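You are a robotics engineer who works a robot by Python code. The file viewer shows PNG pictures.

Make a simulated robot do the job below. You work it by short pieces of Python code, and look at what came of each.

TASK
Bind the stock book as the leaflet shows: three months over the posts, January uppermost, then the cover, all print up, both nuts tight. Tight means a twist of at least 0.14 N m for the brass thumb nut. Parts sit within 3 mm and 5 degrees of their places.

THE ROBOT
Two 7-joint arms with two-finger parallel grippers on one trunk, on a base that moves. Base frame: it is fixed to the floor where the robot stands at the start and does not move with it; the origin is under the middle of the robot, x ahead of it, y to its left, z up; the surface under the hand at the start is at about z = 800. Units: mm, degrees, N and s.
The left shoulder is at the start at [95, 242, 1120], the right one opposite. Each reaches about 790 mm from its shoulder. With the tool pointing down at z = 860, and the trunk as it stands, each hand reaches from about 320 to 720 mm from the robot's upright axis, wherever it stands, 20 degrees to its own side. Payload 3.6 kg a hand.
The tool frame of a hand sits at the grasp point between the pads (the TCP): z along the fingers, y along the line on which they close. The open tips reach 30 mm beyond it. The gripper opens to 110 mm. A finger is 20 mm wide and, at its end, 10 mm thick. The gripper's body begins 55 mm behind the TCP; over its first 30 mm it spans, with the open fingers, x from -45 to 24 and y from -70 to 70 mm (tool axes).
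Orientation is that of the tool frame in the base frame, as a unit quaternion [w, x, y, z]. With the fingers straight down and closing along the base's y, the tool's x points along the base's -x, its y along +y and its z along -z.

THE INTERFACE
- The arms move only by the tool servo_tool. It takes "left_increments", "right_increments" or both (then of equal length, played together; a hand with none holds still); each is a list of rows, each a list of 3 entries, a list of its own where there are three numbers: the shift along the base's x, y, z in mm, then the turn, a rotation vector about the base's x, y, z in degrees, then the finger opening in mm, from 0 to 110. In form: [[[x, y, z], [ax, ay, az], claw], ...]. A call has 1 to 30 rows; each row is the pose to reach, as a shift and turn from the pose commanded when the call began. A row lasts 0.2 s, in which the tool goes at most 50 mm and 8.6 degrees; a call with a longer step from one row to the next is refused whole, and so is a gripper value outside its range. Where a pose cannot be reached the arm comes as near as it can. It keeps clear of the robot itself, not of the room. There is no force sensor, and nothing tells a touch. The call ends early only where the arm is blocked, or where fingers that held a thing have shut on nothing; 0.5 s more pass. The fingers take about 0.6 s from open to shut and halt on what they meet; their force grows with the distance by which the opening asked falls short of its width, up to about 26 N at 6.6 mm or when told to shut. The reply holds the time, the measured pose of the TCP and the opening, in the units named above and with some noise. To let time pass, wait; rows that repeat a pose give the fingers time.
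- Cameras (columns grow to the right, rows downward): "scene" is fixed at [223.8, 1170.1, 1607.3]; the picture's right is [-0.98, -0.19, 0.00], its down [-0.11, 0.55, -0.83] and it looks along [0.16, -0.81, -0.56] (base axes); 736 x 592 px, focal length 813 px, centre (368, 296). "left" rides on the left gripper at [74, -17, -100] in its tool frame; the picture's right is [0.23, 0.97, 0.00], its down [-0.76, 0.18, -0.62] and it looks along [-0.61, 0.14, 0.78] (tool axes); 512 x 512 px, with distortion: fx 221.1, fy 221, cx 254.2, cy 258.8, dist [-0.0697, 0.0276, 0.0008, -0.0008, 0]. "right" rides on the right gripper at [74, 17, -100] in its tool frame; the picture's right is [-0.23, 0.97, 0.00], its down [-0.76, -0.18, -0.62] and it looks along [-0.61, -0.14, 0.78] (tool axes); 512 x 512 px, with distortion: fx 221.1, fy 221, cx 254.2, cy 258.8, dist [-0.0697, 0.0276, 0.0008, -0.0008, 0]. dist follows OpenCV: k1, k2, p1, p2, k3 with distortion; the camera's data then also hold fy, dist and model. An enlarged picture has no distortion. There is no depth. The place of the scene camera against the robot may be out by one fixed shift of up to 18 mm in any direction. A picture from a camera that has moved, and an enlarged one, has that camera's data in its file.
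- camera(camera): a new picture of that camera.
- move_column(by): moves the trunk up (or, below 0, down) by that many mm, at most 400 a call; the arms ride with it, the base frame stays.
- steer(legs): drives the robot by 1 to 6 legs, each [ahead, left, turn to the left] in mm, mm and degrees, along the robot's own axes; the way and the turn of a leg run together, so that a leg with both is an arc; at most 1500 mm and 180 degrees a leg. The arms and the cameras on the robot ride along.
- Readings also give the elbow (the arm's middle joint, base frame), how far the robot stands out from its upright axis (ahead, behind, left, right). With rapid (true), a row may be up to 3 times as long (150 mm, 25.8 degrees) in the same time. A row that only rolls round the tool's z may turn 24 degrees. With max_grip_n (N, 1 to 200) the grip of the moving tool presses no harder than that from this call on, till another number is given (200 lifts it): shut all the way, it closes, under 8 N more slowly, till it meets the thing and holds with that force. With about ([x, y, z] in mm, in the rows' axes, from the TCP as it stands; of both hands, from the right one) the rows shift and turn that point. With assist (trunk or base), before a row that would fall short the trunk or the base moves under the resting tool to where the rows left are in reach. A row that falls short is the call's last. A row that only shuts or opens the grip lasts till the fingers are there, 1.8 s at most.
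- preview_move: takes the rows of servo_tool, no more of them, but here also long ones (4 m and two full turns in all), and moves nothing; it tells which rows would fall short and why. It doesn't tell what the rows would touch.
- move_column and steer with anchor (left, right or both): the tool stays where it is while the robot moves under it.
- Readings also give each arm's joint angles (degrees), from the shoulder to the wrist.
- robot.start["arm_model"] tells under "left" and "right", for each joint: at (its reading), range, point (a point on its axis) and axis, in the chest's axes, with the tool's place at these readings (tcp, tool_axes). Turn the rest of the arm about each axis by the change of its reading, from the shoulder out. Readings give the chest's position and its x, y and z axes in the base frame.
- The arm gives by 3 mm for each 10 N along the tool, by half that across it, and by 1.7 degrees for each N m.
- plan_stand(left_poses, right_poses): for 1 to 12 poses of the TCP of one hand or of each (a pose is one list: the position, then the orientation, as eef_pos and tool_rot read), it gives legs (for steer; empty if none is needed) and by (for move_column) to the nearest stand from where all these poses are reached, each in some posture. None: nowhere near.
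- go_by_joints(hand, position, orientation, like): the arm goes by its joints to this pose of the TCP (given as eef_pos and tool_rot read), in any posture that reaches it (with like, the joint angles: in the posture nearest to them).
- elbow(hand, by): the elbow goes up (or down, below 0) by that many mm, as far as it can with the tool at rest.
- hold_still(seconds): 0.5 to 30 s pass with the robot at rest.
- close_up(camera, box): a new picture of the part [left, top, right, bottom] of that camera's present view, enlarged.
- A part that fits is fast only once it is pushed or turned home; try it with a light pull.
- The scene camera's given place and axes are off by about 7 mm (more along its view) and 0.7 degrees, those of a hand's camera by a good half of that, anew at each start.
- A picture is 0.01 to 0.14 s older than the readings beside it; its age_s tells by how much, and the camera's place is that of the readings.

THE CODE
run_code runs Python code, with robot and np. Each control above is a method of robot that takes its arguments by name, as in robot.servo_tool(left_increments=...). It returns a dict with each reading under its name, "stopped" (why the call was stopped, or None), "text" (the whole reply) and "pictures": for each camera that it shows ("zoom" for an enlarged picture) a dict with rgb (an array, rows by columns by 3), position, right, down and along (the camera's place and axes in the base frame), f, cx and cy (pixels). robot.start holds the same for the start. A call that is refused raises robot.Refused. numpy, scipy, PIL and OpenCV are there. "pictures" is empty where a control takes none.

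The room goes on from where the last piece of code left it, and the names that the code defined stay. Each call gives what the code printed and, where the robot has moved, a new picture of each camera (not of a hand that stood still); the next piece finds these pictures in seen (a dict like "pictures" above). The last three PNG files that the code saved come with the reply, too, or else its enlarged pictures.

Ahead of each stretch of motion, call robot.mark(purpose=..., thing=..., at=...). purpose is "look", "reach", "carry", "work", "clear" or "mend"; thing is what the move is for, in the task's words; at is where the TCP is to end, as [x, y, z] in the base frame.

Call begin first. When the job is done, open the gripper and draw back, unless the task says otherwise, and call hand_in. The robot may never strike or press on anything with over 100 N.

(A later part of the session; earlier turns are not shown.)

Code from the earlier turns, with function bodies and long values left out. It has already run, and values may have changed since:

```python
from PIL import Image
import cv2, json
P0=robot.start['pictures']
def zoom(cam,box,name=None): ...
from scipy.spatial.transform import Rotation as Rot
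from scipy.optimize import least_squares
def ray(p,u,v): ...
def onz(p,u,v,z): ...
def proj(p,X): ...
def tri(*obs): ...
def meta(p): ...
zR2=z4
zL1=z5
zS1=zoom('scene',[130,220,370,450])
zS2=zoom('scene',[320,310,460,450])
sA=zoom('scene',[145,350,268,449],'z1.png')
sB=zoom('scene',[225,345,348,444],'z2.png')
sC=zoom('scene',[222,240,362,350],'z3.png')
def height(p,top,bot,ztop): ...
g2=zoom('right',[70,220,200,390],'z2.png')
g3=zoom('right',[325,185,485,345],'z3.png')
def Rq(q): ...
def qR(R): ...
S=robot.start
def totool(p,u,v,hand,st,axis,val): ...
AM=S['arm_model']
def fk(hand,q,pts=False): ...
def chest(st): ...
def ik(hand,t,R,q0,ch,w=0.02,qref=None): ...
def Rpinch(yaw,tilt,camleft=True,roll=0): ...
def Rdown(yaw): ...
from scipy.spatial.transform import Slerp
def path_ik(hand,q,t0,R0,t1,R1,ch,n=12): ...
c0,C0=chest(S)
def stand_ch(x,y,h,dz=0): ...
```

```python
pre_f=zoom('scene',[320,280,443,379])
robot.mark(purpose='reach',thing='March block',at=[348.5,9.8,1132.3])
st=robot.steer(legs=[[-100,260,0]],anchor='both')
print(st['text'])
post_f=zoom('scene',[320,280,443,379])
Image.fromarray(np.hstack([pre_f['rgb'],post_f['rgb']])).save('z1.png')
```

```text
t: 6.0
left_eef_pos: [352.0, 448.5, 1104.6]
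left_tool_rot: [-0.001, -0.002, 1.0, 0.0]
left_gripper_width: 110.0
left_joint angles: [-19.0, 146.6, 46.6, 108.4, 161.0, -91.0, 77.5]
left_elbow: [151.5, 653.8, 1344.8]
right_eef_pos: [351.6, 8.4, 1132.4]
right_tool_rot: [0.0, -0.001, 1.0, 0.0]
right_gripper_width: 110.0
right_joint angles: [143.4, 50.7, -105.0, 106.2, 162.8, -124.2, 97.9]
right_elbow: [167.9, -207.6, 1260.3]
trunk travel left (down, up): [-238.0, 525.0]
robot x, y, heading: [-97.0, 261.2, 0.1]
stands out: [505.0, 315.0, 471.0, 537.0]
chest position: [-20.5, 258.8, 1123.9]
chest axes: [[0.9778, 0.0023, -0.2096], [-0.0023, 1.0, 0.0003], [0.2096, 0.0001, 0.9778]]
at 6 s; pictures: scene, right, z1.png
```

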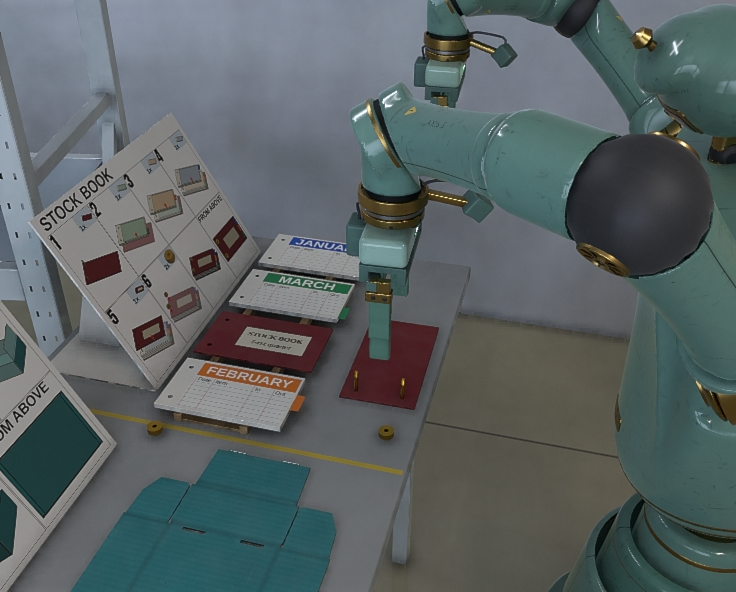

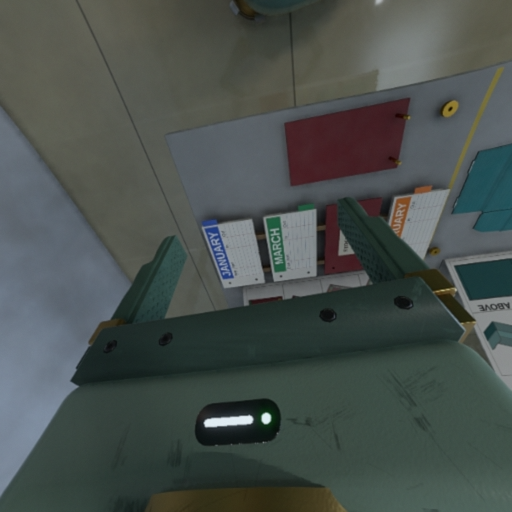

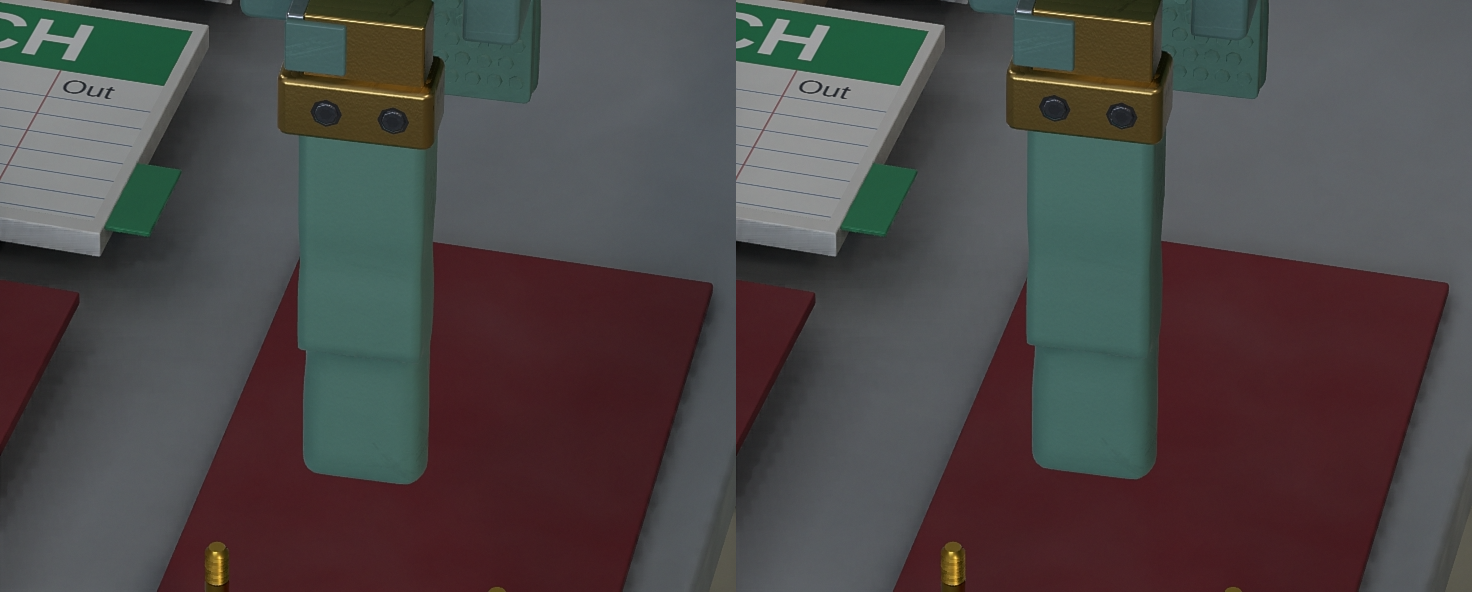

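```python
from scipy.interpolate import PchipInterpolator, CubicSpline
CMD={h:[np.array(st[h+'_eef_pos'],float),Rq(st[h+'_tool_rot']),110.] for h in ('left','right')}
LAST=st
def smooth_path(hand,wps,vmax=40,wmax=7.0,gmax=25,nmin=3,n=None):
    """wps: list of (pos,R,grip); returns absolute poses, eased, on a rounded path"""
    P=[CMD[hand][0]]+[np.array(w[0],float) for w in wps];Rs=[CMD[hand][1]]+[w[1] for w in wps];G=[CMD[hand][2]]+[w[2] for w in wps]
    d=[max(np.linalg.norm(P[i+1]-P[i])/vmax,np.degrees(Rot.from_matrix(Rs[i+1]@Rs[i].T).magnitude())/wmax,abs(G[i+1]-G[i])/gmax,0.02) for i in range(len(P)-1)]
    s=np.r_[0,np.cumsum(d)];L=s[-1]
    if n is None: n=max(nmin,int(np.ceil(L*1.33)))
    u=np.linspace(0,1,401);v=np.clip(np.minimum(u,1-u)/0.25,0,1);c=np.r_[0,np.cumsum((v[1:]+v[:-1])/2)];c/=c[-1]
    ss=np.clip(np.interp(np.arange(1,n+1)/n,u,c)*L,0,L)
    fp=PchipInterpolator(s,np.array(P)) if len(P)>2 else (lambda x:P[0]+(P[1]-P[0])*x/L)
    sl=Slerp(s,Rot.from_matrix(Rs))
    return [(fp(x),sl(x).as_matrix(),float(np.interp(x,s,G))) for x in ss]
def torows(hand,poses):
    p0,R0,_=CMD[hand]
    return [[(np.array(p)-p0).tolist(),np.degrees(Rot.from_matrix(R@R0.T).as_rotvec()).tolist(),float(g)] for p,R,g in poses]
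def brief(r,hands=('left','right')):
    print('t',r['t'],'stopped',r['stopped'])
    for h in hands:
        e=np.degrees(Rot.from_matrix(Rq(r[h+'_tool_rot'])@CMD[h][1].T).as_rotvec())
        print(h,r[h+'_eef_pos'],'err',np.array(r[h+'_eef_pos'])-CMD[h][0],e,'w',r[h+'_gripper_width'],'q',r[h+'_joint angles'],'elb',r[h+'_elbow'])
    known=('t:','left_','right_','trunk','robot x','stands','chest')
    for l in r['text'].split('\n'):
        if not l.startswith(known): print('>>',l)
def play(left=None,right=None,**kw):
    global LAST
    n=len(left if left is not None else right)
    for i in range(0,n,30):
        a={}
        for h,ps in (('left',left),('right',right)):
            if ps is not None: a[h+'_increments']=torows(h,ps[i:i+30])
        r=robot.servo_tool(**a,**kw);LAST=r
        for h,ps in (('left',left),('right',right)):
            if ps is not None:
                p=ps[i:i+30][-1];CMD[h]=[np.array(p[0],float),p[1],p[2]]
        if r['stopped']: break
    brief(r,[h for h,ps in (('left',left),('right',right)) if ps is not None])
    return r
def prev(hand,poses):
    t=robot.preview_move(**{hand+'_increments':torows(hand,poses[:30])})['text'];print(len(poses),t);return t.startswith('every row')
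# calibration pictures from the present pose
cal0=[zoom('right',b) for b in ([195,205,280,290],[250,200,335,285],[345,90,430,175],[270,110,355,195],[380,180,465,265])];st0=st
ps=smooth_path('right',[([440,53,890],Rpinch(-4,10,False),110)])
if prev('right',ps):
    robot.mark(purpose='reach',thing='March block',at=[440,53,890])
    r=play(right=ps)
```

```text
22 every row is in reach
t 10.7 stopped None
right [440.3, 51.8, 889.8] err [ 0.3 -1.2 -0.2] [-0.18 -0.06  0.05] w 110.0 q [95.0, 43.5, -126.0, 125.8, 16.4, -110.5, 64.7] elb [235.1, -181.9, 1076.1]
>> right joints allow a turn about the tool's z of: [240.0, -260.0]
at 11 s; pictures: scene, right, 037_zoom.png, 038_zoom.png, 039_zoom.png
```

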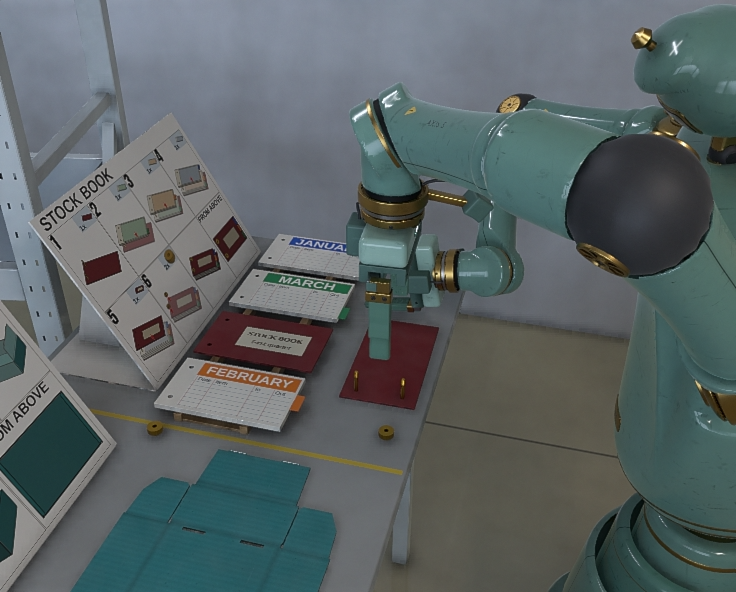

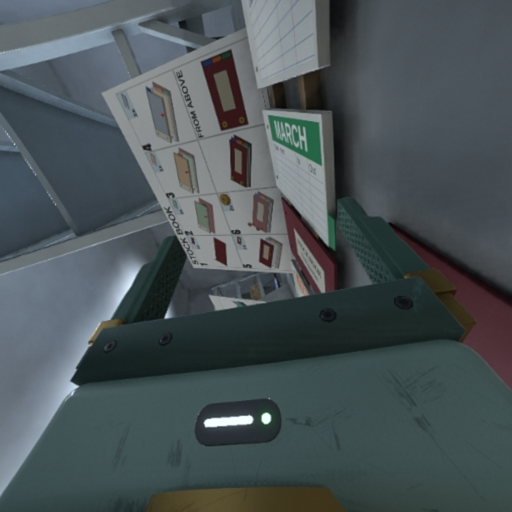

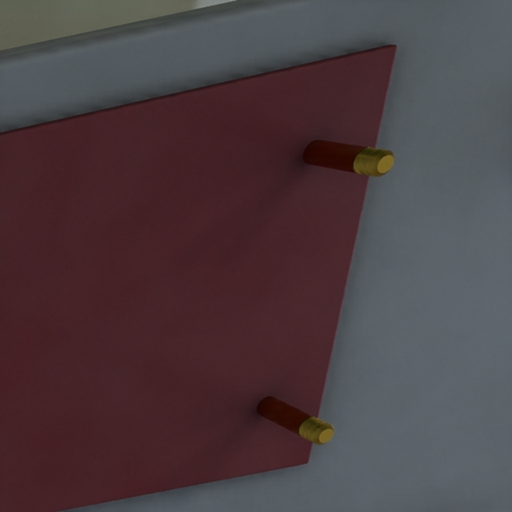

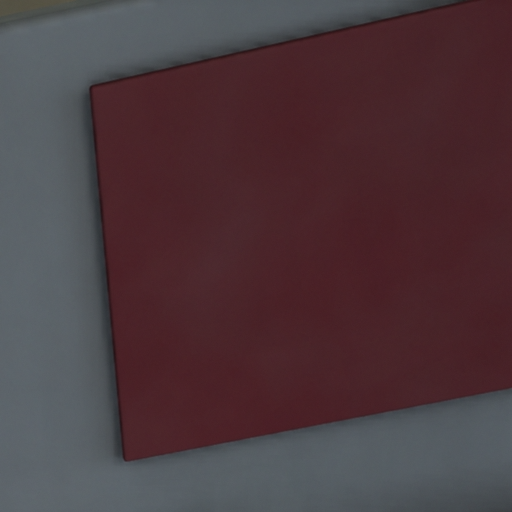

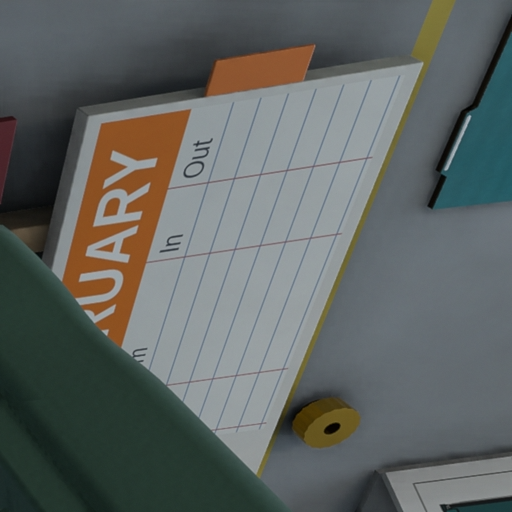

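```python
st1=LAST
a1=zoom('right',[245,50,345,150],'z1.png')
a2=zoom('right',[270,175,370,275],'z2.png')
Image.fromarray(np.hstack([cal0[0]['rgb'],cal0[1]['rgb']])).save('z3.png')
```

```text
at 11 s; pictures: z1.png, z2.png, z3.png
```

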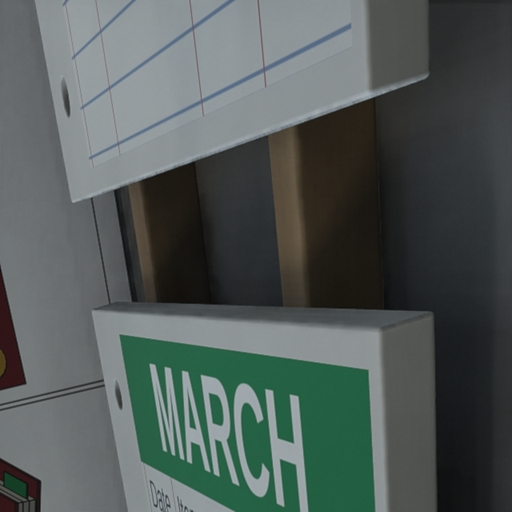

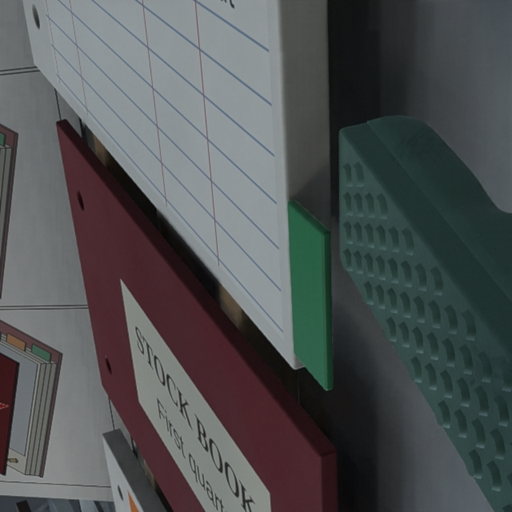

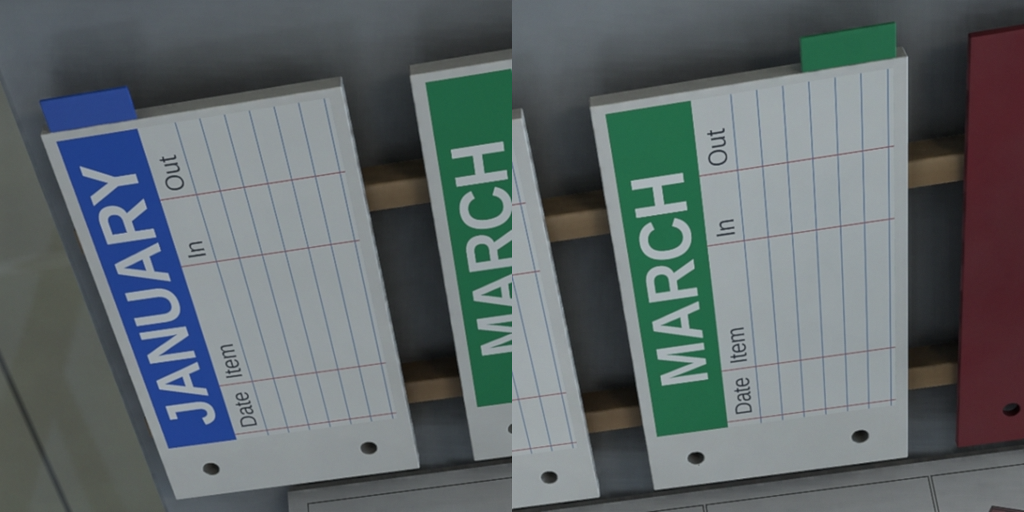

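```python
pl=robot.camera(camera='left')['pictures']['left'];Image.fromarray(pl['rgb']).save('z1.png')
b1=zoom('left',[95,95,180,180]);b2=zoom('left',[0,140,90,230]);b3=zoom('left',[125,190,215,290]);b4=zoom('left',[310,210,395,295])
Image.fromarray(np.hstack([b1['rgb'],b2['rgb']])).save('z2.png')
b5=zoom('left',[110,160,195,245])
Image.fromarray(np.hstack([b3['rgb'],b4['rgb'],b5['rgb']])).save('z3.png')
print(meta(b1),st1['left_eef_pos'],st1['left_tool_rot'])
```

```text
{'position': array([ 279. ,  431.8, 1205. ]), 'right': array([-0.23,  0.97,  0.  ]), 'down': array([0.76, 0.18, 0.62]), 'along': array([ 0.61,  0.14, -0.78]), 'f': 1237.0, 'cx': 931.8, 'cy': 960.1, 'age_s': 0.124} [351.8, 448.9, 1104.6] [-0.001, -0.002, 1.0, 0.0]
at 11 s; pictures: z1.png, z2.png, z3.png
```

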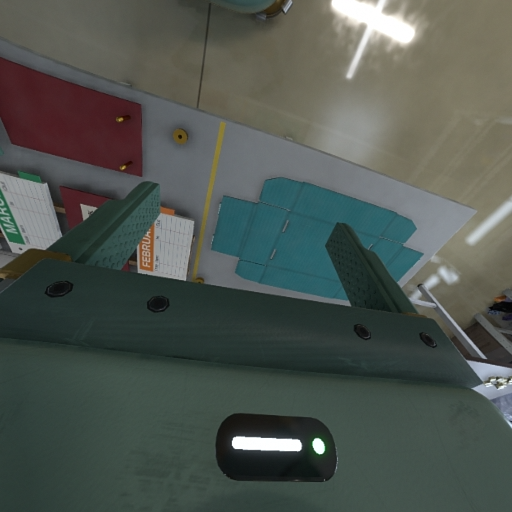

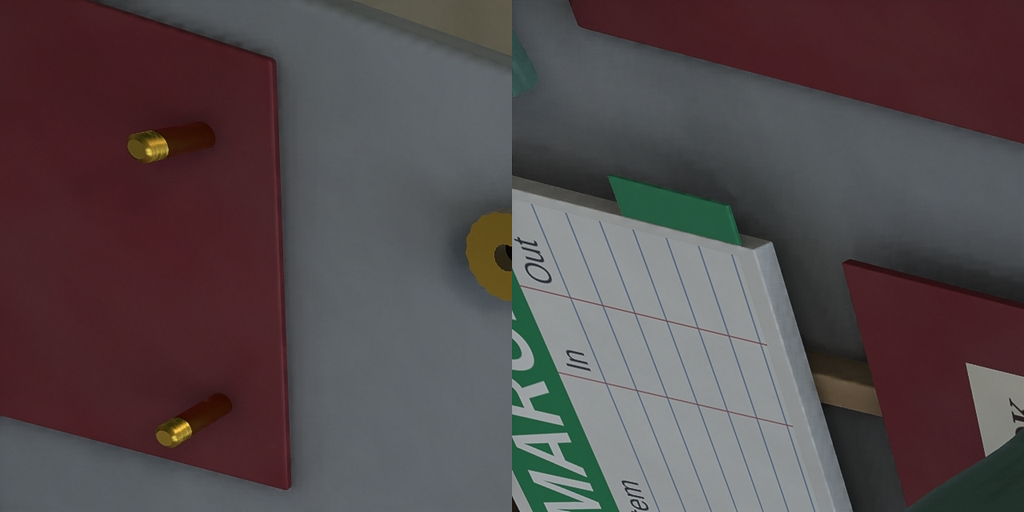

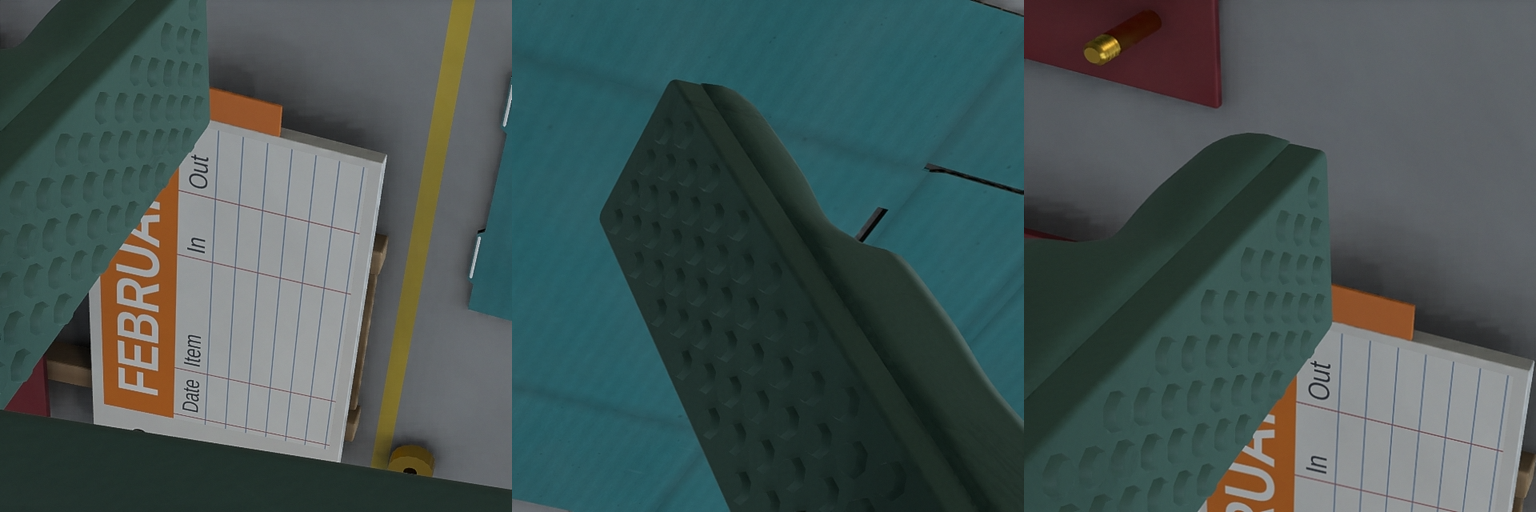

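```python
OBS=[]   # (cam, group, picture, name, u, v, sigma)
GR={'R00':('right',S),'R0':('right',st0),'R1':('right',st1),'L1':('left',st1),'L00':('left',S)}
def refine(p,u,v,w=4):
    g=cv2.cvtColor(p['rgb'],cv2.COLOR_RGB2GRAY)
    c=cv2.cornerSubPix(g,np.array([[[u,v]]],np.float32),(w,w),(-1,-1),(3,30,0.01))[0,0]+0.5
    return c if np.hypot(c[0]-u,c[1]-v)<2.5 else (u,v)
def add(cam,g,p,obj,**kw):
    for k,(u,v) in kw.items():
        s=2.5 if k[0] in 'CBF' else 1.0
        if k[0]=='T': s=1.5
        OBS.append((cam,g,p,(obj,k),u,v,s))
add('right','R0',cal0[1],'mar',H1=(184,458),H2=(348,436),G1=(94,114),G2=(179,101),G3=(146,436),G4=(216,428),R1e=(382,146),R2e=(382,218),R3e=(383,348),R4e=(383,400),R1s=(188,176),R2s=(196,246),T1=(289,38),T2=(383,23),C1=(79,106),C2=(395,56),C3=(142,489),C4=(395,457))
add('right','R0',cal0[1],'cov',C1=(458,35),C3=(446,447),H1=(499,410))
add('right','R0',cal0[0],'jan',H1=(211,468),H2=(369,448),G1=(58,141),G2=(138,129),G3=(169,447),G4=(236,439),R1e=(345,172),R2e=(360,240),R3e=(386,363),R4e=(396,413),C1=(42,134),C2=(342,85),C3=(176,498),C4=(419,468))
add('right','R0',cal0[4],'feb',G1=(101,123),G2=(191,110),R1e=(372,157),R2e=(340,234),R3e=(287,369),R4e=(265,423),C2=(422,63),T1=(216,60),T2=(314,45))
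add('right','R0',cal0[4],'pt',nut2=(332,428))
add('right','R0',cal0[2],'brd',P1=(385,163),P2=(326,435),Bnp=(396,46),Bfp=(308,462))
add('right','R0',cal0[3],'brd',Bnm=(91,87),Bfm=(125,459))
add('right','R00',zR2,'pt',nut1=(443,104)); add('right','R00',zR2,'brd',P1=(302,134.5),P2=(268.5,289))
add('left','L00',zL1,'pt',nut1=(341,187)); add('left','L00',zL1,'brd',P1=(128.5,125),P2=(145,291))
add('right','R1',a1,'mar',G1=(368,370),G3=(120,335),H1=(118,395),C1=(381,327),C3=(93,311),C1b=(434,313))
add('right','R1',a1,'jan',H2=(65,97),R1e=(265,87),R2e=(202,116),R3e=(119,153),C2=(371,93),C2b=(429,76),C4=(72,201))
add('right','R1',a2,'mar',H2=(36,16),R1e=(218,266),R2e=(163,205),C2=(295,368),T1=(327,234),T2=(329,389),C4=(35,66))
add('right','R1',a2,'cov',C1=(322,455),C3=(57,122),H1=(81,200),H2=(108,366))
add('right','R1',a2,'tool',Fpp=(340,129),Fmp=(342,264))
add('right','R00',g2,'tool',Fpm=(383,48),Fmm=(417,106),S1=(183,378),S2=(352,353))
add('right','R00',g3,'tool',Fpp=(39,57),Fmp=(40,133),S4=(248,372))
add('right','R00',P0['right'],'tool',S3=(328.5,315.5))
add('left','L1',b1,'brd',P1=(139,147),P2=(166,436),Bnp=(274,60),Bfp=(288,488))
add('left','L1',b2,'mar',T1=(97,176),T2=(218,206),R1e=(256,345),R2e=(281,426),R2s=(47,372),R1s=(9,285),C2=(242,252))
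add('left','L1',b2,'cov',C1=(331,264));add('left','L1',b2,'brd',Bfm=(68,26))
add('left','L1',b3,'feb',T2=(281,106),C2=(383,163),R1e=(360,234),R2e=(351,294),R3e=(335,402),R4e=(329,445),G3=(104,404),G4=(174,417),R2s=(177,254))
add('left','L1',b4,'tool',Fpp=(161,80),Fmp=(88,217));add('left','L1',b5,'tool',Fpm=(302,151),Fmm=(308,324))
add('left','L1',pl,'tool',S1=(59.5,288.5),S2=(158.5,303.5),S3=(362.5,332),S4=(428,340))
add('scene',None,sA,'feb',H1=(279,102),H2=(152,277),G3=(360,76),G4=(311,148),C3=(255,45),C4=(54,319),R4e=(196,330),R3e=(304,351),R2e=(550,398),R1e=(674,422),R2s=(660,212),C4b=(57,343));add('scene',None,sA,'pt',nut2=(58,455))
add('scene',None,sB,'feb',G1=(462,209),G2=(421,285),C1=(481,200),C2=(328,493),C2b=(329,518),T1=(480,308),T2=(437,396),R1s=(301,264));add('scene',None,sB,'cov',C2=(515,160))
add('scene',None,sC,'mar',H1=(185,195.5),H2=(105.5,306),G3=(246,179),G4=(213,224),G1=(685,245),G2=(660,293),R1e=(503,397),R2e=(409,381),R3e=(225,352),R4e=(142,339),T1=(673,366),T2=(644,422),C1=(699,239),C2=(602,423),C3=(164,159),C4=(36,333))
add('scene',None,sC,'jan',H2=(253,101),H1=(322,6),R4e=(289,128),R3e=(366,140),R2e=(538,165),R1e=(626,179),C4=(190,124),C2=(718,202))
add('scene',None,sC,'cov',H1=(28,426),C1=(584,475));add('scene',None,zS1,'cov',H2=(264,320.5),C3=(298,235),C4=(222,338))
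add('scene',None,zS2,'brd',P1=(423,292),P2=(225,260),Bnp=(472,417),Bfp=(153,365),Bnm=(576,73));add('scene',None,zS2,'pt',nut1=(352,509))
add('scene',None,post_f,'ltool',Fpm=(521,99))
PAR={}  # name: (value, prior sigma)
def par(n,v,s): PAR[n]=(np.atleast_1d(np.array(v,float)),np.ones(np.size(v))*s)
par('scene_t',[0,0,0],15);par('scene_r',[0,0,0],0.7)
for h in ('left','right'): par(h+'_t',[0,0,0],3);par(h+'_r',[0,0,0],0.4)
for g in GR: par(g+'_t',[0,0,0],0.3);par(g+'_r',[0,0,0],0.06)
par('mar',[661,42,-4],30);par('jan',[652,-91,-4],30);par('feb',[680,306,-4],30);par('cov',[670,174,-4],30);par('brd',[392,247,87],30)
par('zt',823,10);par('zc',818,10);par('zb',803,10);par('zp',840,10);par('hs',70,3);par('th',8,1)
par('dim',[15,-177,55],5);par('cdim',[17,-179,57],5);par('bdim',[17,-190,57],8)
for k,v in dict(G1=(-172,-50),G2=(-172,-22),G3=(-15,-50),G4=(-15,-22),R1e=(-140,50),R2e=(-110,50),R3e=(-45,50),R4e=(-18,50),R1s=(-140,-22),R2s=(-110,-22)).items(): par(k,v,20)
par('marT1',[-189,18,-2],10);par('marT2',[-189,52,-2],10);par('febT1',[-189,-17,-2],10);par('febT2',[-189,17,-2],10)
par('nut1',[367,330,809],30);par('nut2',[683,396,809],30)
par('fa',9.5,0.7);par('fb',29.7,0.7);par('fw',55,0.3);par('scr',[22,-63],6);par('scy',[45,25],8)
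def cam_corr(cam,g,p,V):
    B=np.stack([p['right'],p['down'],p['along']],1);o=np.array(p['position'],float)
    U,_,Vt=np.linalg.svd(B);B=U@Vt
    t=V[cam+'_t'].copy();rv=V[cam+'_r'].copy()
    if g is not None and g+'_t' in V: t=t+V[g+'_t'];rv=rv+V[g+'_r']
    B2=B@Rot.from_rotvec(np.radians(rv)).as_matrix()
    q=dict(p);q.update(position=o+B@t,right=B2[:,0],down=B2[:,1],along=B2[:,2]);return q
def loc2w(pose,u,v,z):
    a=np.radians(pose[2]);return np.array([pose[0]+u*np.cos(a)-v*np.sin(a),pose[1]+u*np.sin(a)+v*np.cos(a),z])
def toolpt(k,V):
    if k[0]=='F': return np.array([V['fa'][0]*(1 if k[1]=='p' else -1),V['fw'][0]*(1 if k[2]=='p' else -1),V['fb'][0]])
    y={'1':-V['scy'][0],'2':-V['scy'][1],'3':V['scy'][1],'4':V['scy'][0]}[k[1]]
    return np.array([V['scr'][0],y,V['scr'][1]])
def point(name,g,V):
    o,k=name
    if o=='pt': return V[k]
    if o=='tool':
        h,s=GR[g];return np.array(s[h+'_eef_pos'])+Rq(s[h+'_tool_rot'])@toolpt(k,V)
    if o=='ltool': return np.array(st0['left_eef_pos'])+Rq(st0['left_tool_rot'])@toolpt(k,V)
    hs=V['hs'][0]/2
    if o=='brd':
        if k[0]=='P': return loc2w(V[o],0,hs if k=='P1' else -hs,V['zp'][0])
        d=V['bdim'];return loc2w(V[o],d[0] if k[2]=='p' else d[1],d[2] if k[1]=='n' else -d[2],V['zb'][0])
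    z=V['zc'][0] if o=='cov' else V['zt'][0];d=V['cdim'] if o=='cov' else V['dim']
    if k[0]=='H': return loc2w(V[o],0,-hs if k=='H1' else hs,z)
    if k[0]=='C': return loc2w(V[o],d[1] if k[1] in '12' else d[0],-d[2] if k[1] in '13' else d[2],z-(V['th'][0] if k[-1]=='b' else 0))
    if k[0]=='T': t=V[o+k];return loc2w(V[o],t[0],t[1],z+t[2])
    return loc2w(V[o],*V[k],z)
def ba(show=True):
    names=list(PAR);x0=np.concatenate([PAR[n][0] for n in names]);sg=np.concatenate([PAR[n][1] for n in names])
    idx=np.r_[0,np.cumsum([len(PAR[n][0]) for n in names])]
    un=lambda x:{n:x[idx[i]:idx[i+1]] for i,n in enumerate(names)}
    def f(x):
        V=un(x);res=[];cache={}
        for cam,g,p,name,u,v,s in OBS:
            gg=None if name[0]=='tool' else g
            key=(id(p),gg)
            if key not in cache: cache[key]=cam_corr(cam,gg,p,V)
            res.append((proj(cache[key],point(name,g,V))[0]-(u,v))/s)
        return np.r_[np.concatenate(res),(x-x0)/sg]
    r=least_squares(f,x0,loss='soft_l1',f_scale=2,x_scale=sg,max_nfev=30)
    V=un(r.x);sd=un(np.sqrt(np.diag(np.linalg.inv(r.jac.T@r.jac))))
    e=r.fun[:2*len(OBS)].reshape(-1,2)
    if show:
        for n in names: print(n,V[n],'+-',sd[n])
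    print('rms',np.sqrt((e**2).mean()))
    for o,x in zip(OBS,e):
        if np.abs(x).max()>2: print(o[0],o[1],o[3],x*o[6])
    return V
V=ba()
```

```text
scene_t [-2.44  5.14  8.91] +- [1.85 1.17 2.11]
scene_r [ 0.34 -0.34 -0.39] +- [0.05 0.09 0.06]
left_t [1.38 3.15 7.5 ] +- [0.35 0.39 0.73]
left_r [-0.01  0.42  0.13] +- [0.1  0.08 0.08]
right_t [-1.88 -2.   -4.7 ] +- [0.32 0.39 0.7 ]
right_r [0.05 0.12 0.53] +- [0.07 0.07 0.05]
R00_t [-0.01  0.01  0.02] +- [0.29 0.29 0.29]
R00_r [-0.01 -0.01  0.  ] +- [0.05 0.05 0.06]
R0_t [ 0.02 -0.01 -0.05] +- [0.27 0.28 0.26]
R0_r [0.   0.01 0.01] +- [0.05 0.05 0.05]
R1_t [-0.01 -0.02 -0.  ] +- [0.28 0.28 0.28]
R1_r [ 0. -0.  0.] +- [0.06 0.05 0.05]
L1_t [-0.01 -0.03  0.01] +- [0.28 0.28 0.28]
L1_r [0.01 0.   0.  ] +- [0.05 0.05 0.06]
L00_t [0.02 0.02 0.02] +- [0.29 0.29 0.29]
L00_r [-0.01  0.01 -0.  ] +- [0.05 0.05 0.06]
mar [670.7   38.43  -3.37] +- [0.79 0.5  0.09]
jan [662.69 -96.37  -3.43] +- [0.86 0.61 0.09]
feb [687.01 307.19  -3.33] +- [0.76 0.51 0.1 ]
cov [678.77 173.11  -3.33] +- [0.75 0.54 0.15]
brd [397.61 254.27  87.67] +- [0.54 0.33 0.12]
zt [820.68] +- [0.46]
zc [816.08] +- [0.52]
zb [801.51] +- [0.66]
zp [838.5] +- [0.51]
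hs [70.35] +- [0.19]
th [7.95] +- [0.24]
dim [  15.87 -175.7    55.13] +- [0.32 0.41 0.15]
cdim [  17.12 -176.91   57.07] +- [0.9  0.54 0.42]
bdim [  18.   -190.37   56.82] +- [0.38 0.53 0.27]
G1 [-172.14  -50.16] +- [0.37 0.18]
G2 [-171.94  -19.99] +- [0.38 0.23]
G3 [-15.87 -50.21] +- [0.26 0.19]
G4 [-15.83 -20.28] +- [0.24 0.23]
R1e [-140.95   50.26] +- [0.33 0.16]
R2e [-109.55   50.11] +- [0.29 0.15]
R3e [-46.87  49.94] +- [0.24 0.17]
R4e [-18.65  49.92] +- [0.22 0.21]
R1s [-140.97  -19.8 ] +- [0.36 0.25]
R2s [-109.62  -19.97] +- [0.32 0.22]
marT1 [-188.49   19.62   -0.96] +- [0.47 0.28 0.31]
marT2 [-188.22   51.45   -1.18] +- [0.47 0.32 0.3 ]
febT1 [-188.79  -16.03   -0.23] +- [0.5  0.41 0.44]
febT2 [-188.55   15.94   -0.83] +- [0.47 0.35 0.42]
nut1 [370.52 337.57 811.28] +- [0.65 0.58 0.72]
nut2 [690.31 395.58 810.74] +- [0.92 0.66 0.59]
fa [9.57] +- [0.2]
fb [29.66] +- [0.48]
fw [55.07] +- [0.25]
scr [ 23.27 -63.64] +- [1.01 0.99]
scy [46.41 25.63] +- [0.77 0.45]
rms 1.2895654180547829
right R00 ('brd', 'P1') [-2.62  4.02]
right R00 ('brd', 'P2') [-2.11  3.62]
left L00 ('pt', 'nut1') [3.02 0.53]
left L00 ('brd', 'P1') [3.13 4.06]
left L00 ('brd', 'P2') [3.19 2.98]
right R1 ('jan', 'R2e') [ 2.45 -0.61]
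right R1 ('jan', 'R3e') [2.08 0.34]
right R1 ('mar', 'R2e') [ 2.09 -1.02]
right R1 ('tool', 'Fpp') [-16.96   0.05]
right R1 ('tool', 'Fmp') [-17.06  -7.17]
left L1 ('brd', 'P1') [-3.22 -0.65]
left L1 ('tool', 'Fpp') [-11.24   4.02]
left L1 ('tool', 'Fmp') [-9.74  2.57]
left L1 ('tool', 'Fpm') [11.1  11.52]
left L1 ('tool', 'Fmm') [10.45  7.07]
left L1 ('tool', 'S1') [4.87 0.82]
left L1 ('tool', 'S4') [-3.81 -1.17]
scene None ('pt', 'nut2') [ 4.32 -0.16]
scene None ('pt', 'nut1') [ 2.27 -0.59]
scene None ('ltool', 'Fpm') [-12.09   5.85]
at 11 s; pictures: none, as the robot has not moved
```

```python
def camtool(p,h,s):
    R=Rq(s[h+'_tool_rot']);t=np.array(s[h+'_eef_pos'])
    return R.T@(p['position']-t),np.round(R.T@p['right'],4).tolist(),np.round(R.T@p['along'],4).tolist()
for g,p in (('R00',g2),('R0',cal0[0]),('R0',cal0[3]),('R1',a1),('R1',a2),('L00',zL1),('L1',b1),('L1',b4),('L1',pl)):
    print(g,camtool(p,*GR[g]),p['position'])
def camdir(p,u,v):
    o,d=ray(p,u,v);c=np.array([d@p['right'],d@p['down'],d@p['along']]);return np.round(c[:2]/c[2]*1000,1)
print(camdir(a2,340,129),camdir(g3,39,57),camdir(a2,342,264),camdir(g3,40,133))
print(st1['text'])
print(st1['pictures'].keys())
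```

```text
R00 (array([ 73.6 ,  17.3 , -99.75]), [-0.2267, 0.9739, -0.0002], [-0.6084, -0.1415, 0.781]) [ 275.1   27.1 1232.2]
R0 (array([  72.97,   15.85, -101.1 ]), [-0.2278, 0.9737, 0.0006], [-0.607, -0.1425, 0.7817]) [ 278.6   24.1 1233.5]
R0 (array([  72.97,   15.85, -101.1 ]), [-0.2278, 0.9737, 0.0006], [-0.607, -0.1425, 0.7817]) [ 278.6   24.1 1233.5]
R1 (array([  72.59,   18.11, -101.64]), [-0.2294, 0.9734, -0.0011], [-0.6043, -0.1416, 0.7841]) [332.3 -13.5 889.7]
R1 (array([  72.59,   18.11, -101.64]), [-0.2294, 0.9734, -0.0011], [-0.6043, -0.1416, 0.7841]) [332.3 -13.5 889.7]
L00 (array([  74.34,  -17.85, -100.75]), [0.224, 0.9746, -0.0002], [-0.6077, 0.1398, 0.7817]) [ 276.3  432.2 1205.8]
L1 (array([  73.07,  -16.81, -100.25]), [0.2256, 0.9742, -0.0003], [-0.609, 0.1414, 0.7805]) [ 279.   431.8 1205. ]
L1 (array([  73.07,  -16.81, -100.25]), [0.2256, 0.9742, -0.0003], [-0.609, 0.1414, 0.7805]) [ 279.   431.8 1205. ]
L1 (array([  73.07,  -16.81, -100.25]), [0.2256, 0.9742, -0.0003], [-0.609, 0.1414, 0.7805]) [ 279.   431.8 1205. ]
[ 381.8 -273.6] [ 381.6 -272.1] [ 383.6 -150.4] [ 383.1 -157.4]
t: 10.7
left_eef_pos: [351.8, 448.9, 1104.6]
left_tool_rot: [-0.001, -0.002, 1.0, 0.0]
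left_gripper_width: 110.0
left_joint angles: [-19.0, 146.6, 46.6, 108.4, 161.0, -91.0, 77.5]
left_elbow: [151.5, 653.8, 1344.8]
right_eef_pos: [440.3, 51.8, 889.8]
right_tool_rot: [0.438, -0.523, 0.559, -0.471]
right_gripper_width: 110.0
right_joint angles: [95.0, 43.5, -126.0, 125.8, 16.4, -110.5, 64.7]
right_elbow: [235.1, -181.9, 1076.1]
right joints allow a turn about the tool's z of: [240.0, -260.0]
trunk travel left (down, up): [-238.0, 525.0]
robot x, y, heading: [-97.0, 261.1, 0.1]
stands out: [578.0, 315.0, 471.0, 514.0]
chest position: [-20.6, 259.0, 1123.8]
chest axes: [[0.9778, 0.0022, -0.2096], [-0.0023, 1.0, 0.0001], [0.2096, 0.0004, 0.9778]]
dict_keys([])
at 11 s; pictures: none, as the robot has not moved
```

```python
def orth(B):
    U,_,Vt=np.linalg.svd(B);return U@Vt
MOUNT={'right':(np.array([74,17,-100.]),orth(np.array([[-0.2266,0.974,0],[-0.761,-0.177,-0.624],[-0.608,-0.1414,0.7813]]).T)),
       'left':(np.array([74,-17,-100.]),orth(np.array([[0.2266,0.974,0],[-0.761,0.177,-0.624],[-0.608,0.1414,0.7813]]).T))}
def cam_from(cam,s,p,V,dt=np.zeros(3),dr=np.zeros(3)):
    if cam=='scene':
        B=orth(np.stack([p['right'],p['down'],p['along']],1));o=np.array(p['position'],float)
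    else:
        R=Rot.from_rotvec(np.radians(dr)).as_matrix()@Rq(s[cam+'_tool_rot']);o=np.array(s[cam+'_eef_pos'])+dt+R@MOUNT[cam][0];B=R@MOUNT[cam][1]
    B2=B@Rot.from_rotvec(np.radians(V[cam+'_r'])).as_matrix()
    q=dict(p);q.update(position=o+B@V[cam+'_t'],right=B2[:,0],down=B2[:,1],along=B2[:,2]);return q
def ba(show=True,x_init=None):
    names=list(PAR);x0=np.concatenate([PAR[n][0] for n in names]);sg=np.concatenate([PAR[n][1] for n in names])
    idx=np.r_[0,np.cumsum([len(PAR[n][0]) for n in names])]
    un=lambda x:{n:x[idx[i]:idx[i+1]] for i,n in enumerate(names)}
    def f(y):
        x=x0+y*sg
        V=un(x);res=[];cache={}
        for cam,g,p,name,u,v,s in OBS:
            tl=name[0]=='tool' or g is None
            key=(id(p),tl)
            if key not in cache: cache[key]=cam_from(cam,GR[g][1] if g else None,p,V) if tl else cam_from(cam,GR[g][1],p,V,V[g+'_t'],V[g+'_r'])
            res.append((proj(cache[key],point(name,g,V))[0]-(u,v))/s)
        return np.r_[np.concatenate(res),y]
    r=least_squares(f,np.zeros(len(x0)),loss='soft_l1',f_scale=2,max_nfev=40)
    V=un(x0+r.x*sg);sd=un(sg*np.sqrt(np.diag(np.linalg.inv(r.jac.T@r.jac))))
    e=r.fun[:2*len(OBS)].reshape(-1,2)
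    if show:
        for n in names:
            if show is True or n in show: print(n,V[n],'+-',sd[n])
    print('rms',np.sqrt((e**2).mean()))
    for o,x in zip(OBS,e):
        if np.abs(x).max()>2: print(o[0],o[1],o[3],x*o[6])
    return V
V=ba()
```

```text
scene_t [-6.78  8.61 17.47] +- [1.43 1.01 1.82]
scene_r [ 0.5  -0.16 -0.39] +- [0.04 0.07 0.06]
left_t [1.54 5.65 9.57] +- [0.2  0.39 0.54]
left_r [0.21 0.27 0.16] +- [0.09 0.07 0.07]
right_t [-1.18 -0.57 -3.67] +- [0.21 0.4  0.58]
right_r [ 0.15 -0.02  0.74] +- [0.07 0.07 0.05]
R00_t [ 0.21 -0.06  0.02] +- [0.3  0.28 0.29]
R00_r [-0.01 -0.05 -0.04] +- [0.05 0.06 0.06]
R0_t [-0.17 -0.08  0.47] +- [0.27 0.27 0.35]
R0_r [-0.03 -0.03  0.11] +- [0.05 0.05 0.06]
R1_t [ 0.08  0.4  -0.28] +- [0.29 0.32 0.32]
R1_r [ 0.09  0.07 -0.11] +- [0.07 0.06 0.08]
L1_t [ 0.18 -0.23  0.04] +- [0.28 0.29 0.28]
L1_r [ 0.01 -0.02  0.01] +- [0.05 0.05 0.05]
L00_t [-0.12 -0.07  0.01] +- [0.28 0.28 0.29]
L00_r [-0.01  0.02 -0.02] +- [0.05 0.06 0.06]
mar [669.    39.17  -3.39] +- [0.72 0.48 0.09]
jan [660.75 -94.7   -3.47] +- [0.79 0.58 0.09]
feb [685.36 306.85  -3.38] +- [0.68 0.47 0.1 ]
cov [677.18 173.03  -3.42] +- [0.68 0.49 0.15]
brd [398.12 254.44  87.53] +- [0.43 0.27 0.11]
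zt [821.92] +- [0.43]
zc [817.5] +- [0.47]
zb [802.85] +- [0.64]
zp [839.36] +- [0.48]
hs [70.08] +- [0.17]
th [7.86] +- [0.24]
dim [  15.72 -174.29   54.81] +- [0.31 0.38 0.14]
cdim [  17.45 -175.27   56.93] +- [0.88 0.51 0.41]
bdim [  17.71 -189.97   56.59] +- [0.35 0.49 0.24]
G1 [-170.82  -49.87] +- [0.34 0.18]
G2 [-170.6   -19.84] +- [0.35 0.22]
G3 [-15.83 -49.87] +- [0.25 0.19]
G4 [-15.74 -20.17] +- [0.24 0.23]
R1e [-139.74   49.97] +- [0.31 0.15]
R2e [-108.61   49.82] +- [0.27 0.15]
R3e [-46.47  49.69] +- [0.23 0.16]
R4e [-18.47  49.58] +- [0.22 0.2 ]
R1s [-139.83  -19.77] +- [0.33 0.24]
R2s [-108.74  -19.89] +- [0.3  0.22]
marT1 [-186.96   19.3    -0.9 ] +- [0.43 0.27 0.27]
marT2 [-186.59   51.     -1.1 ] +- [0.43 0.29 0.26]
febT1 [-187.21  -15.82   -0.24] +- [0.48 0.41 0.44]
febT2 [-187.05   15.91   -0.87] +- [0.44 0.35 0.41]
nut1 [372.4  337.2  812.01] +- [0.48 0.43 0.64]
nut2 [689.63 394.8  811.88] +- [0.73 0.58 0.55]
fa [9.58] +- [0.13]
fb [28.65] +- [0.5]
fw [55.32] +- [0.24]
scr [ 23.05 -64.58] +- [0.52 0.62]
scy [45.45 24.93] +- [0.48 0.28]
rms 0.5376491356194832
right R1 ('mar', 'R2e') [3.06 0.14]
right R1 ('tool', 'Fmp') [-1.48 -5.56]
at 11 s; pictures: none, as the robot has not moved
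```

```python
def cc(cam,p,s=None,g=None):
    if g: return cam_from(cam,GR[g][1],p,V,V[g+'_t'],V[g+'_r'])
    return cam_from(cam,s or LAST,p,V)
A1=cc('right',a1,g='R1')
e1=onz(A1,296,127,814);e2=onz(A1,309,306,814);print(e1,e2)
n=np.array([np.cos(np.radians(-3.4)),np.sin(np.radians(-3.4)),0])
for uv in [(375,100),(384,308)]:
    o,d=ray(A1,*uv);print(o+d*(((e1+e2)/2-o)@n)/(d@n))
G3=cc('right',g3,S);B4=cc('left',b4,st1)
for uv in [(39,57),(70,48),(85,50),(95,56),(115,80),(135,105),(177,109),(225,165),(330,268),(222,297)]: print(uv,totool(G3,*uv,'right',S,0,9))
for uv in [(161,80),(190,84),(215,88),(240,108),(280,165),(322,226),(377,250),(440,330)]: print(uv,totool(B4,*uv,'left',st1,0,9))
SA=cc('scene',sA);S2=cc('scene',zS2)
print('rail',height(SA,(612,460),(613,507),814))
print('nut h',height(S2,(352,531),(352,551),812),height(SA,(60,487),(62,515),812))
print('board th',height(S2,(300,391),(300,398),803))
print('edge', [onz(S2,u,v,800) for u,v in [(470,590),(655,5)]])
print('leaflet',onz(SA,72,240,803),onz(cc('scene',sC),203,65,803))
```

```text
[535.04 -31.73 814.  ] [536.74  -8.26 814.  ]
[535.17 -32.04 801.07]
[536.8   -4.72 800.98]
(39, 57) [ 9.   55.5  29.24]
(70, 48) [ 9.   62.1  30.16]
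(85, 50) [ 9.   64.32 27.84]
(95, 56) [ 9.   65.07 24.4 ]
(115, 80) [ 9.   64.78 13.45]
(135, 105) [ 9.   64.39  3.49]
(177, 109) [ 9.   69.68 -0.46]
(225, 165) [  9.    68.75 -17.98]
(330, 268) [  9.    69.13 -41.69]
(222, 297) [  9.    55.82 -43.42]
(161, 80) [ 9.   55.86 29.65]
(190, 84) [ 9.   59.61 30.26]
(215, 88) [ 9.   62.83 30.64]
(240, 108) [ 9.   64.45 26.82]
(280, 165) [ 9.   64.5  15.19]
(322, 226) [ 9.   64.45  4.27]
(377, 250) [ 9.  69.2  1.8]
(440, 330) [ 9.   69.7  -9.99]
rail (np.float64(14.638716785842103), array([ 3.88, -0.41]))
nut h (np.float64(8.845467015260436), array([-0.45, -0.01])) (np.float64(8.575055728440914), array([ 3.2 , -0.61]))
board th (np.float64(3.186462424562144), array([-0.07, -0.  ]))
edge [array([330.28, 354.  , 800.  ]), array([308.52,   9.04, 800.  ])]
leaflet [723.82 312.4  803.  ] [ 699.02 -110.24  803.  ]
at 11 s; pictures: none, as the robot has not moved
```

```python
ERR={'left':np.zeros(3),'right':np.zeros(3)}
def upd_err(h,r=None):
    r=r or LAST;ERR[h]=np.array(r[h+'_eef_pos'])-CMD[h][0];return ERR[h]
upd_err('right')
def tip_pose(pose,u,v,z,tilt,w,roll=0):
    """TCP pose that puts the lower finger's inner tip edge at (u,v,z) of a part's frame"""
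    R=Rpinch(pose[2],tilt,False,roll)
    return (loc2w(pose,u,v,z)-R@np.array([0,w/2,30.])-ERR['right'],R,w)
wp=[tip_pose(V['mar'],-181,-3,812,9,110)]
print(wp[0][0])
robot.mark(purpose='reach',thing='March block',at=wp[0][0].tolist())
r=play(right=smooth_path('right',wp,vmax=10))
st2=LAST
c1=zoom('right',[270,150,390,290],'z1.png')
C1=cc('right',c1)
for k in ('C2','C2b','T1','T2','R1e'): print(k,proj(C1,point(('mar',k),None,V)))
```

```text
[466.85  49.33 871.22]
t 12.1 stopped None
right [467.3, 47.4, 870.6] err [ 0.45 -1.93 -0.62] [ 0.12  0.   -0.24] w 110.0 q [92.8, 42.6, -124.8, 118.3, 10.7, -102.9, 63.2] elb [240.3, -175.6, 1062.7]
>> right joints allow a turn about the tool's z of: [240.0, -250.0]
C2 [[221.54 451.19]]
C2b [[253.44 441.74]]
T1 [[242.69 360.87]]
T2 [[247.95 472.54]]
R1e [[168.42 356.78]]
at 12 s; pictures: scene, right, z1.png
```

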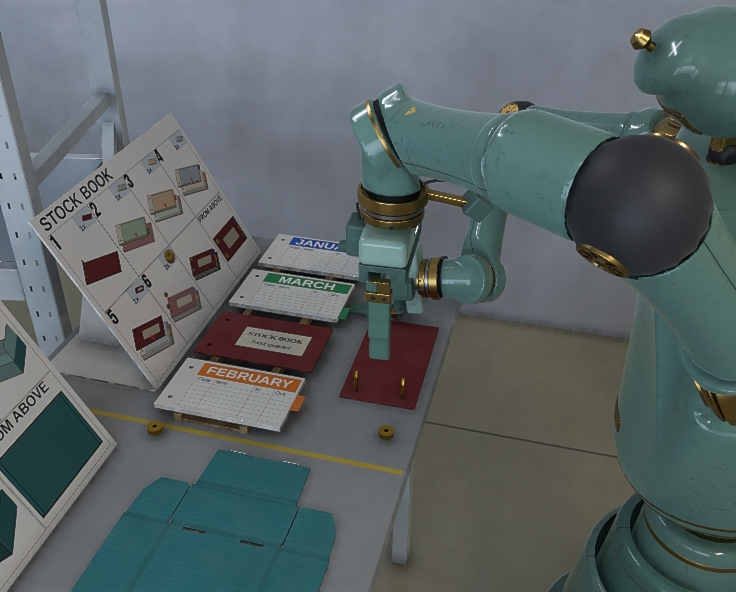

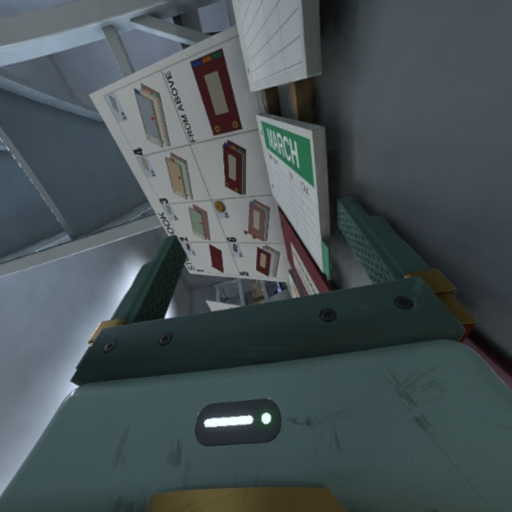

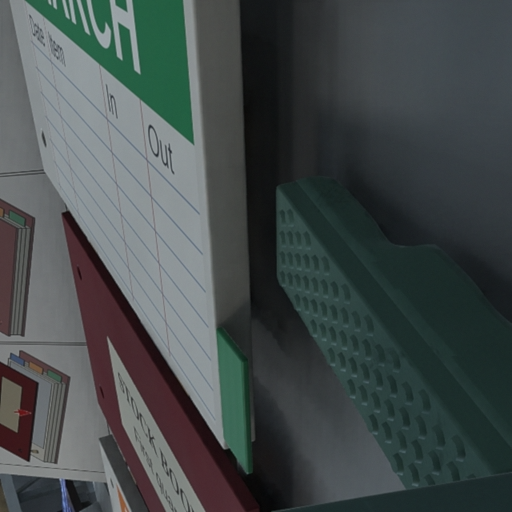

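```python
upd_err('right');ERR['right'][2]=-0.4
wp=[tip_pose(V['mar'],-170,-3,810.8,9,110),tip_pose(V['mar'],-153,-3,810.4,9,110)]
robot.mark(purpose='reach',thing='March block',at=wp[-1][0].tolist())
r=play(right=smooth_path('right',wp,vmax=8))
st3=LAST
c1=zoom('right',[270,150,390,290],'z1.png')
C1=cc('right',c1)
for k in ('C2','C2b','T1','T2','R1e','G2','H2'): print(k,proj(C1,point(('mar',k),None,V)))
d1=zoom('left',[0,140,90,230],'z2.png')
d2=zoom('scene',[300,260,423,359],'z3.png')
```

```text
t 14.0 stopped None
right [493.2, 46.6, 869.8] err [-1.44 -1.81 -0.02] [ 0.12  0.   -0.24] w 110.0 q [94.0, 41.0, -124.5, 113.1, 10.1, -97.2, 61.9] elb [245.3, -168.7, 1067.1]
>> right joints allow a turn about the tool's z of: [240.0, -250.0]
C2 [[267.71 527.81]]
C2b [[303.74 517.22]]
T1 [[303.17 441.32]]
T2 [[301.45 558.22]]
R1e [[202.65 412.89]]
G2 [[249.27 195.93]]
H2 [[ 55.05 160.05]]
at 14 s; pictures: scene, right, z1.png, z2.png, z3.png
```

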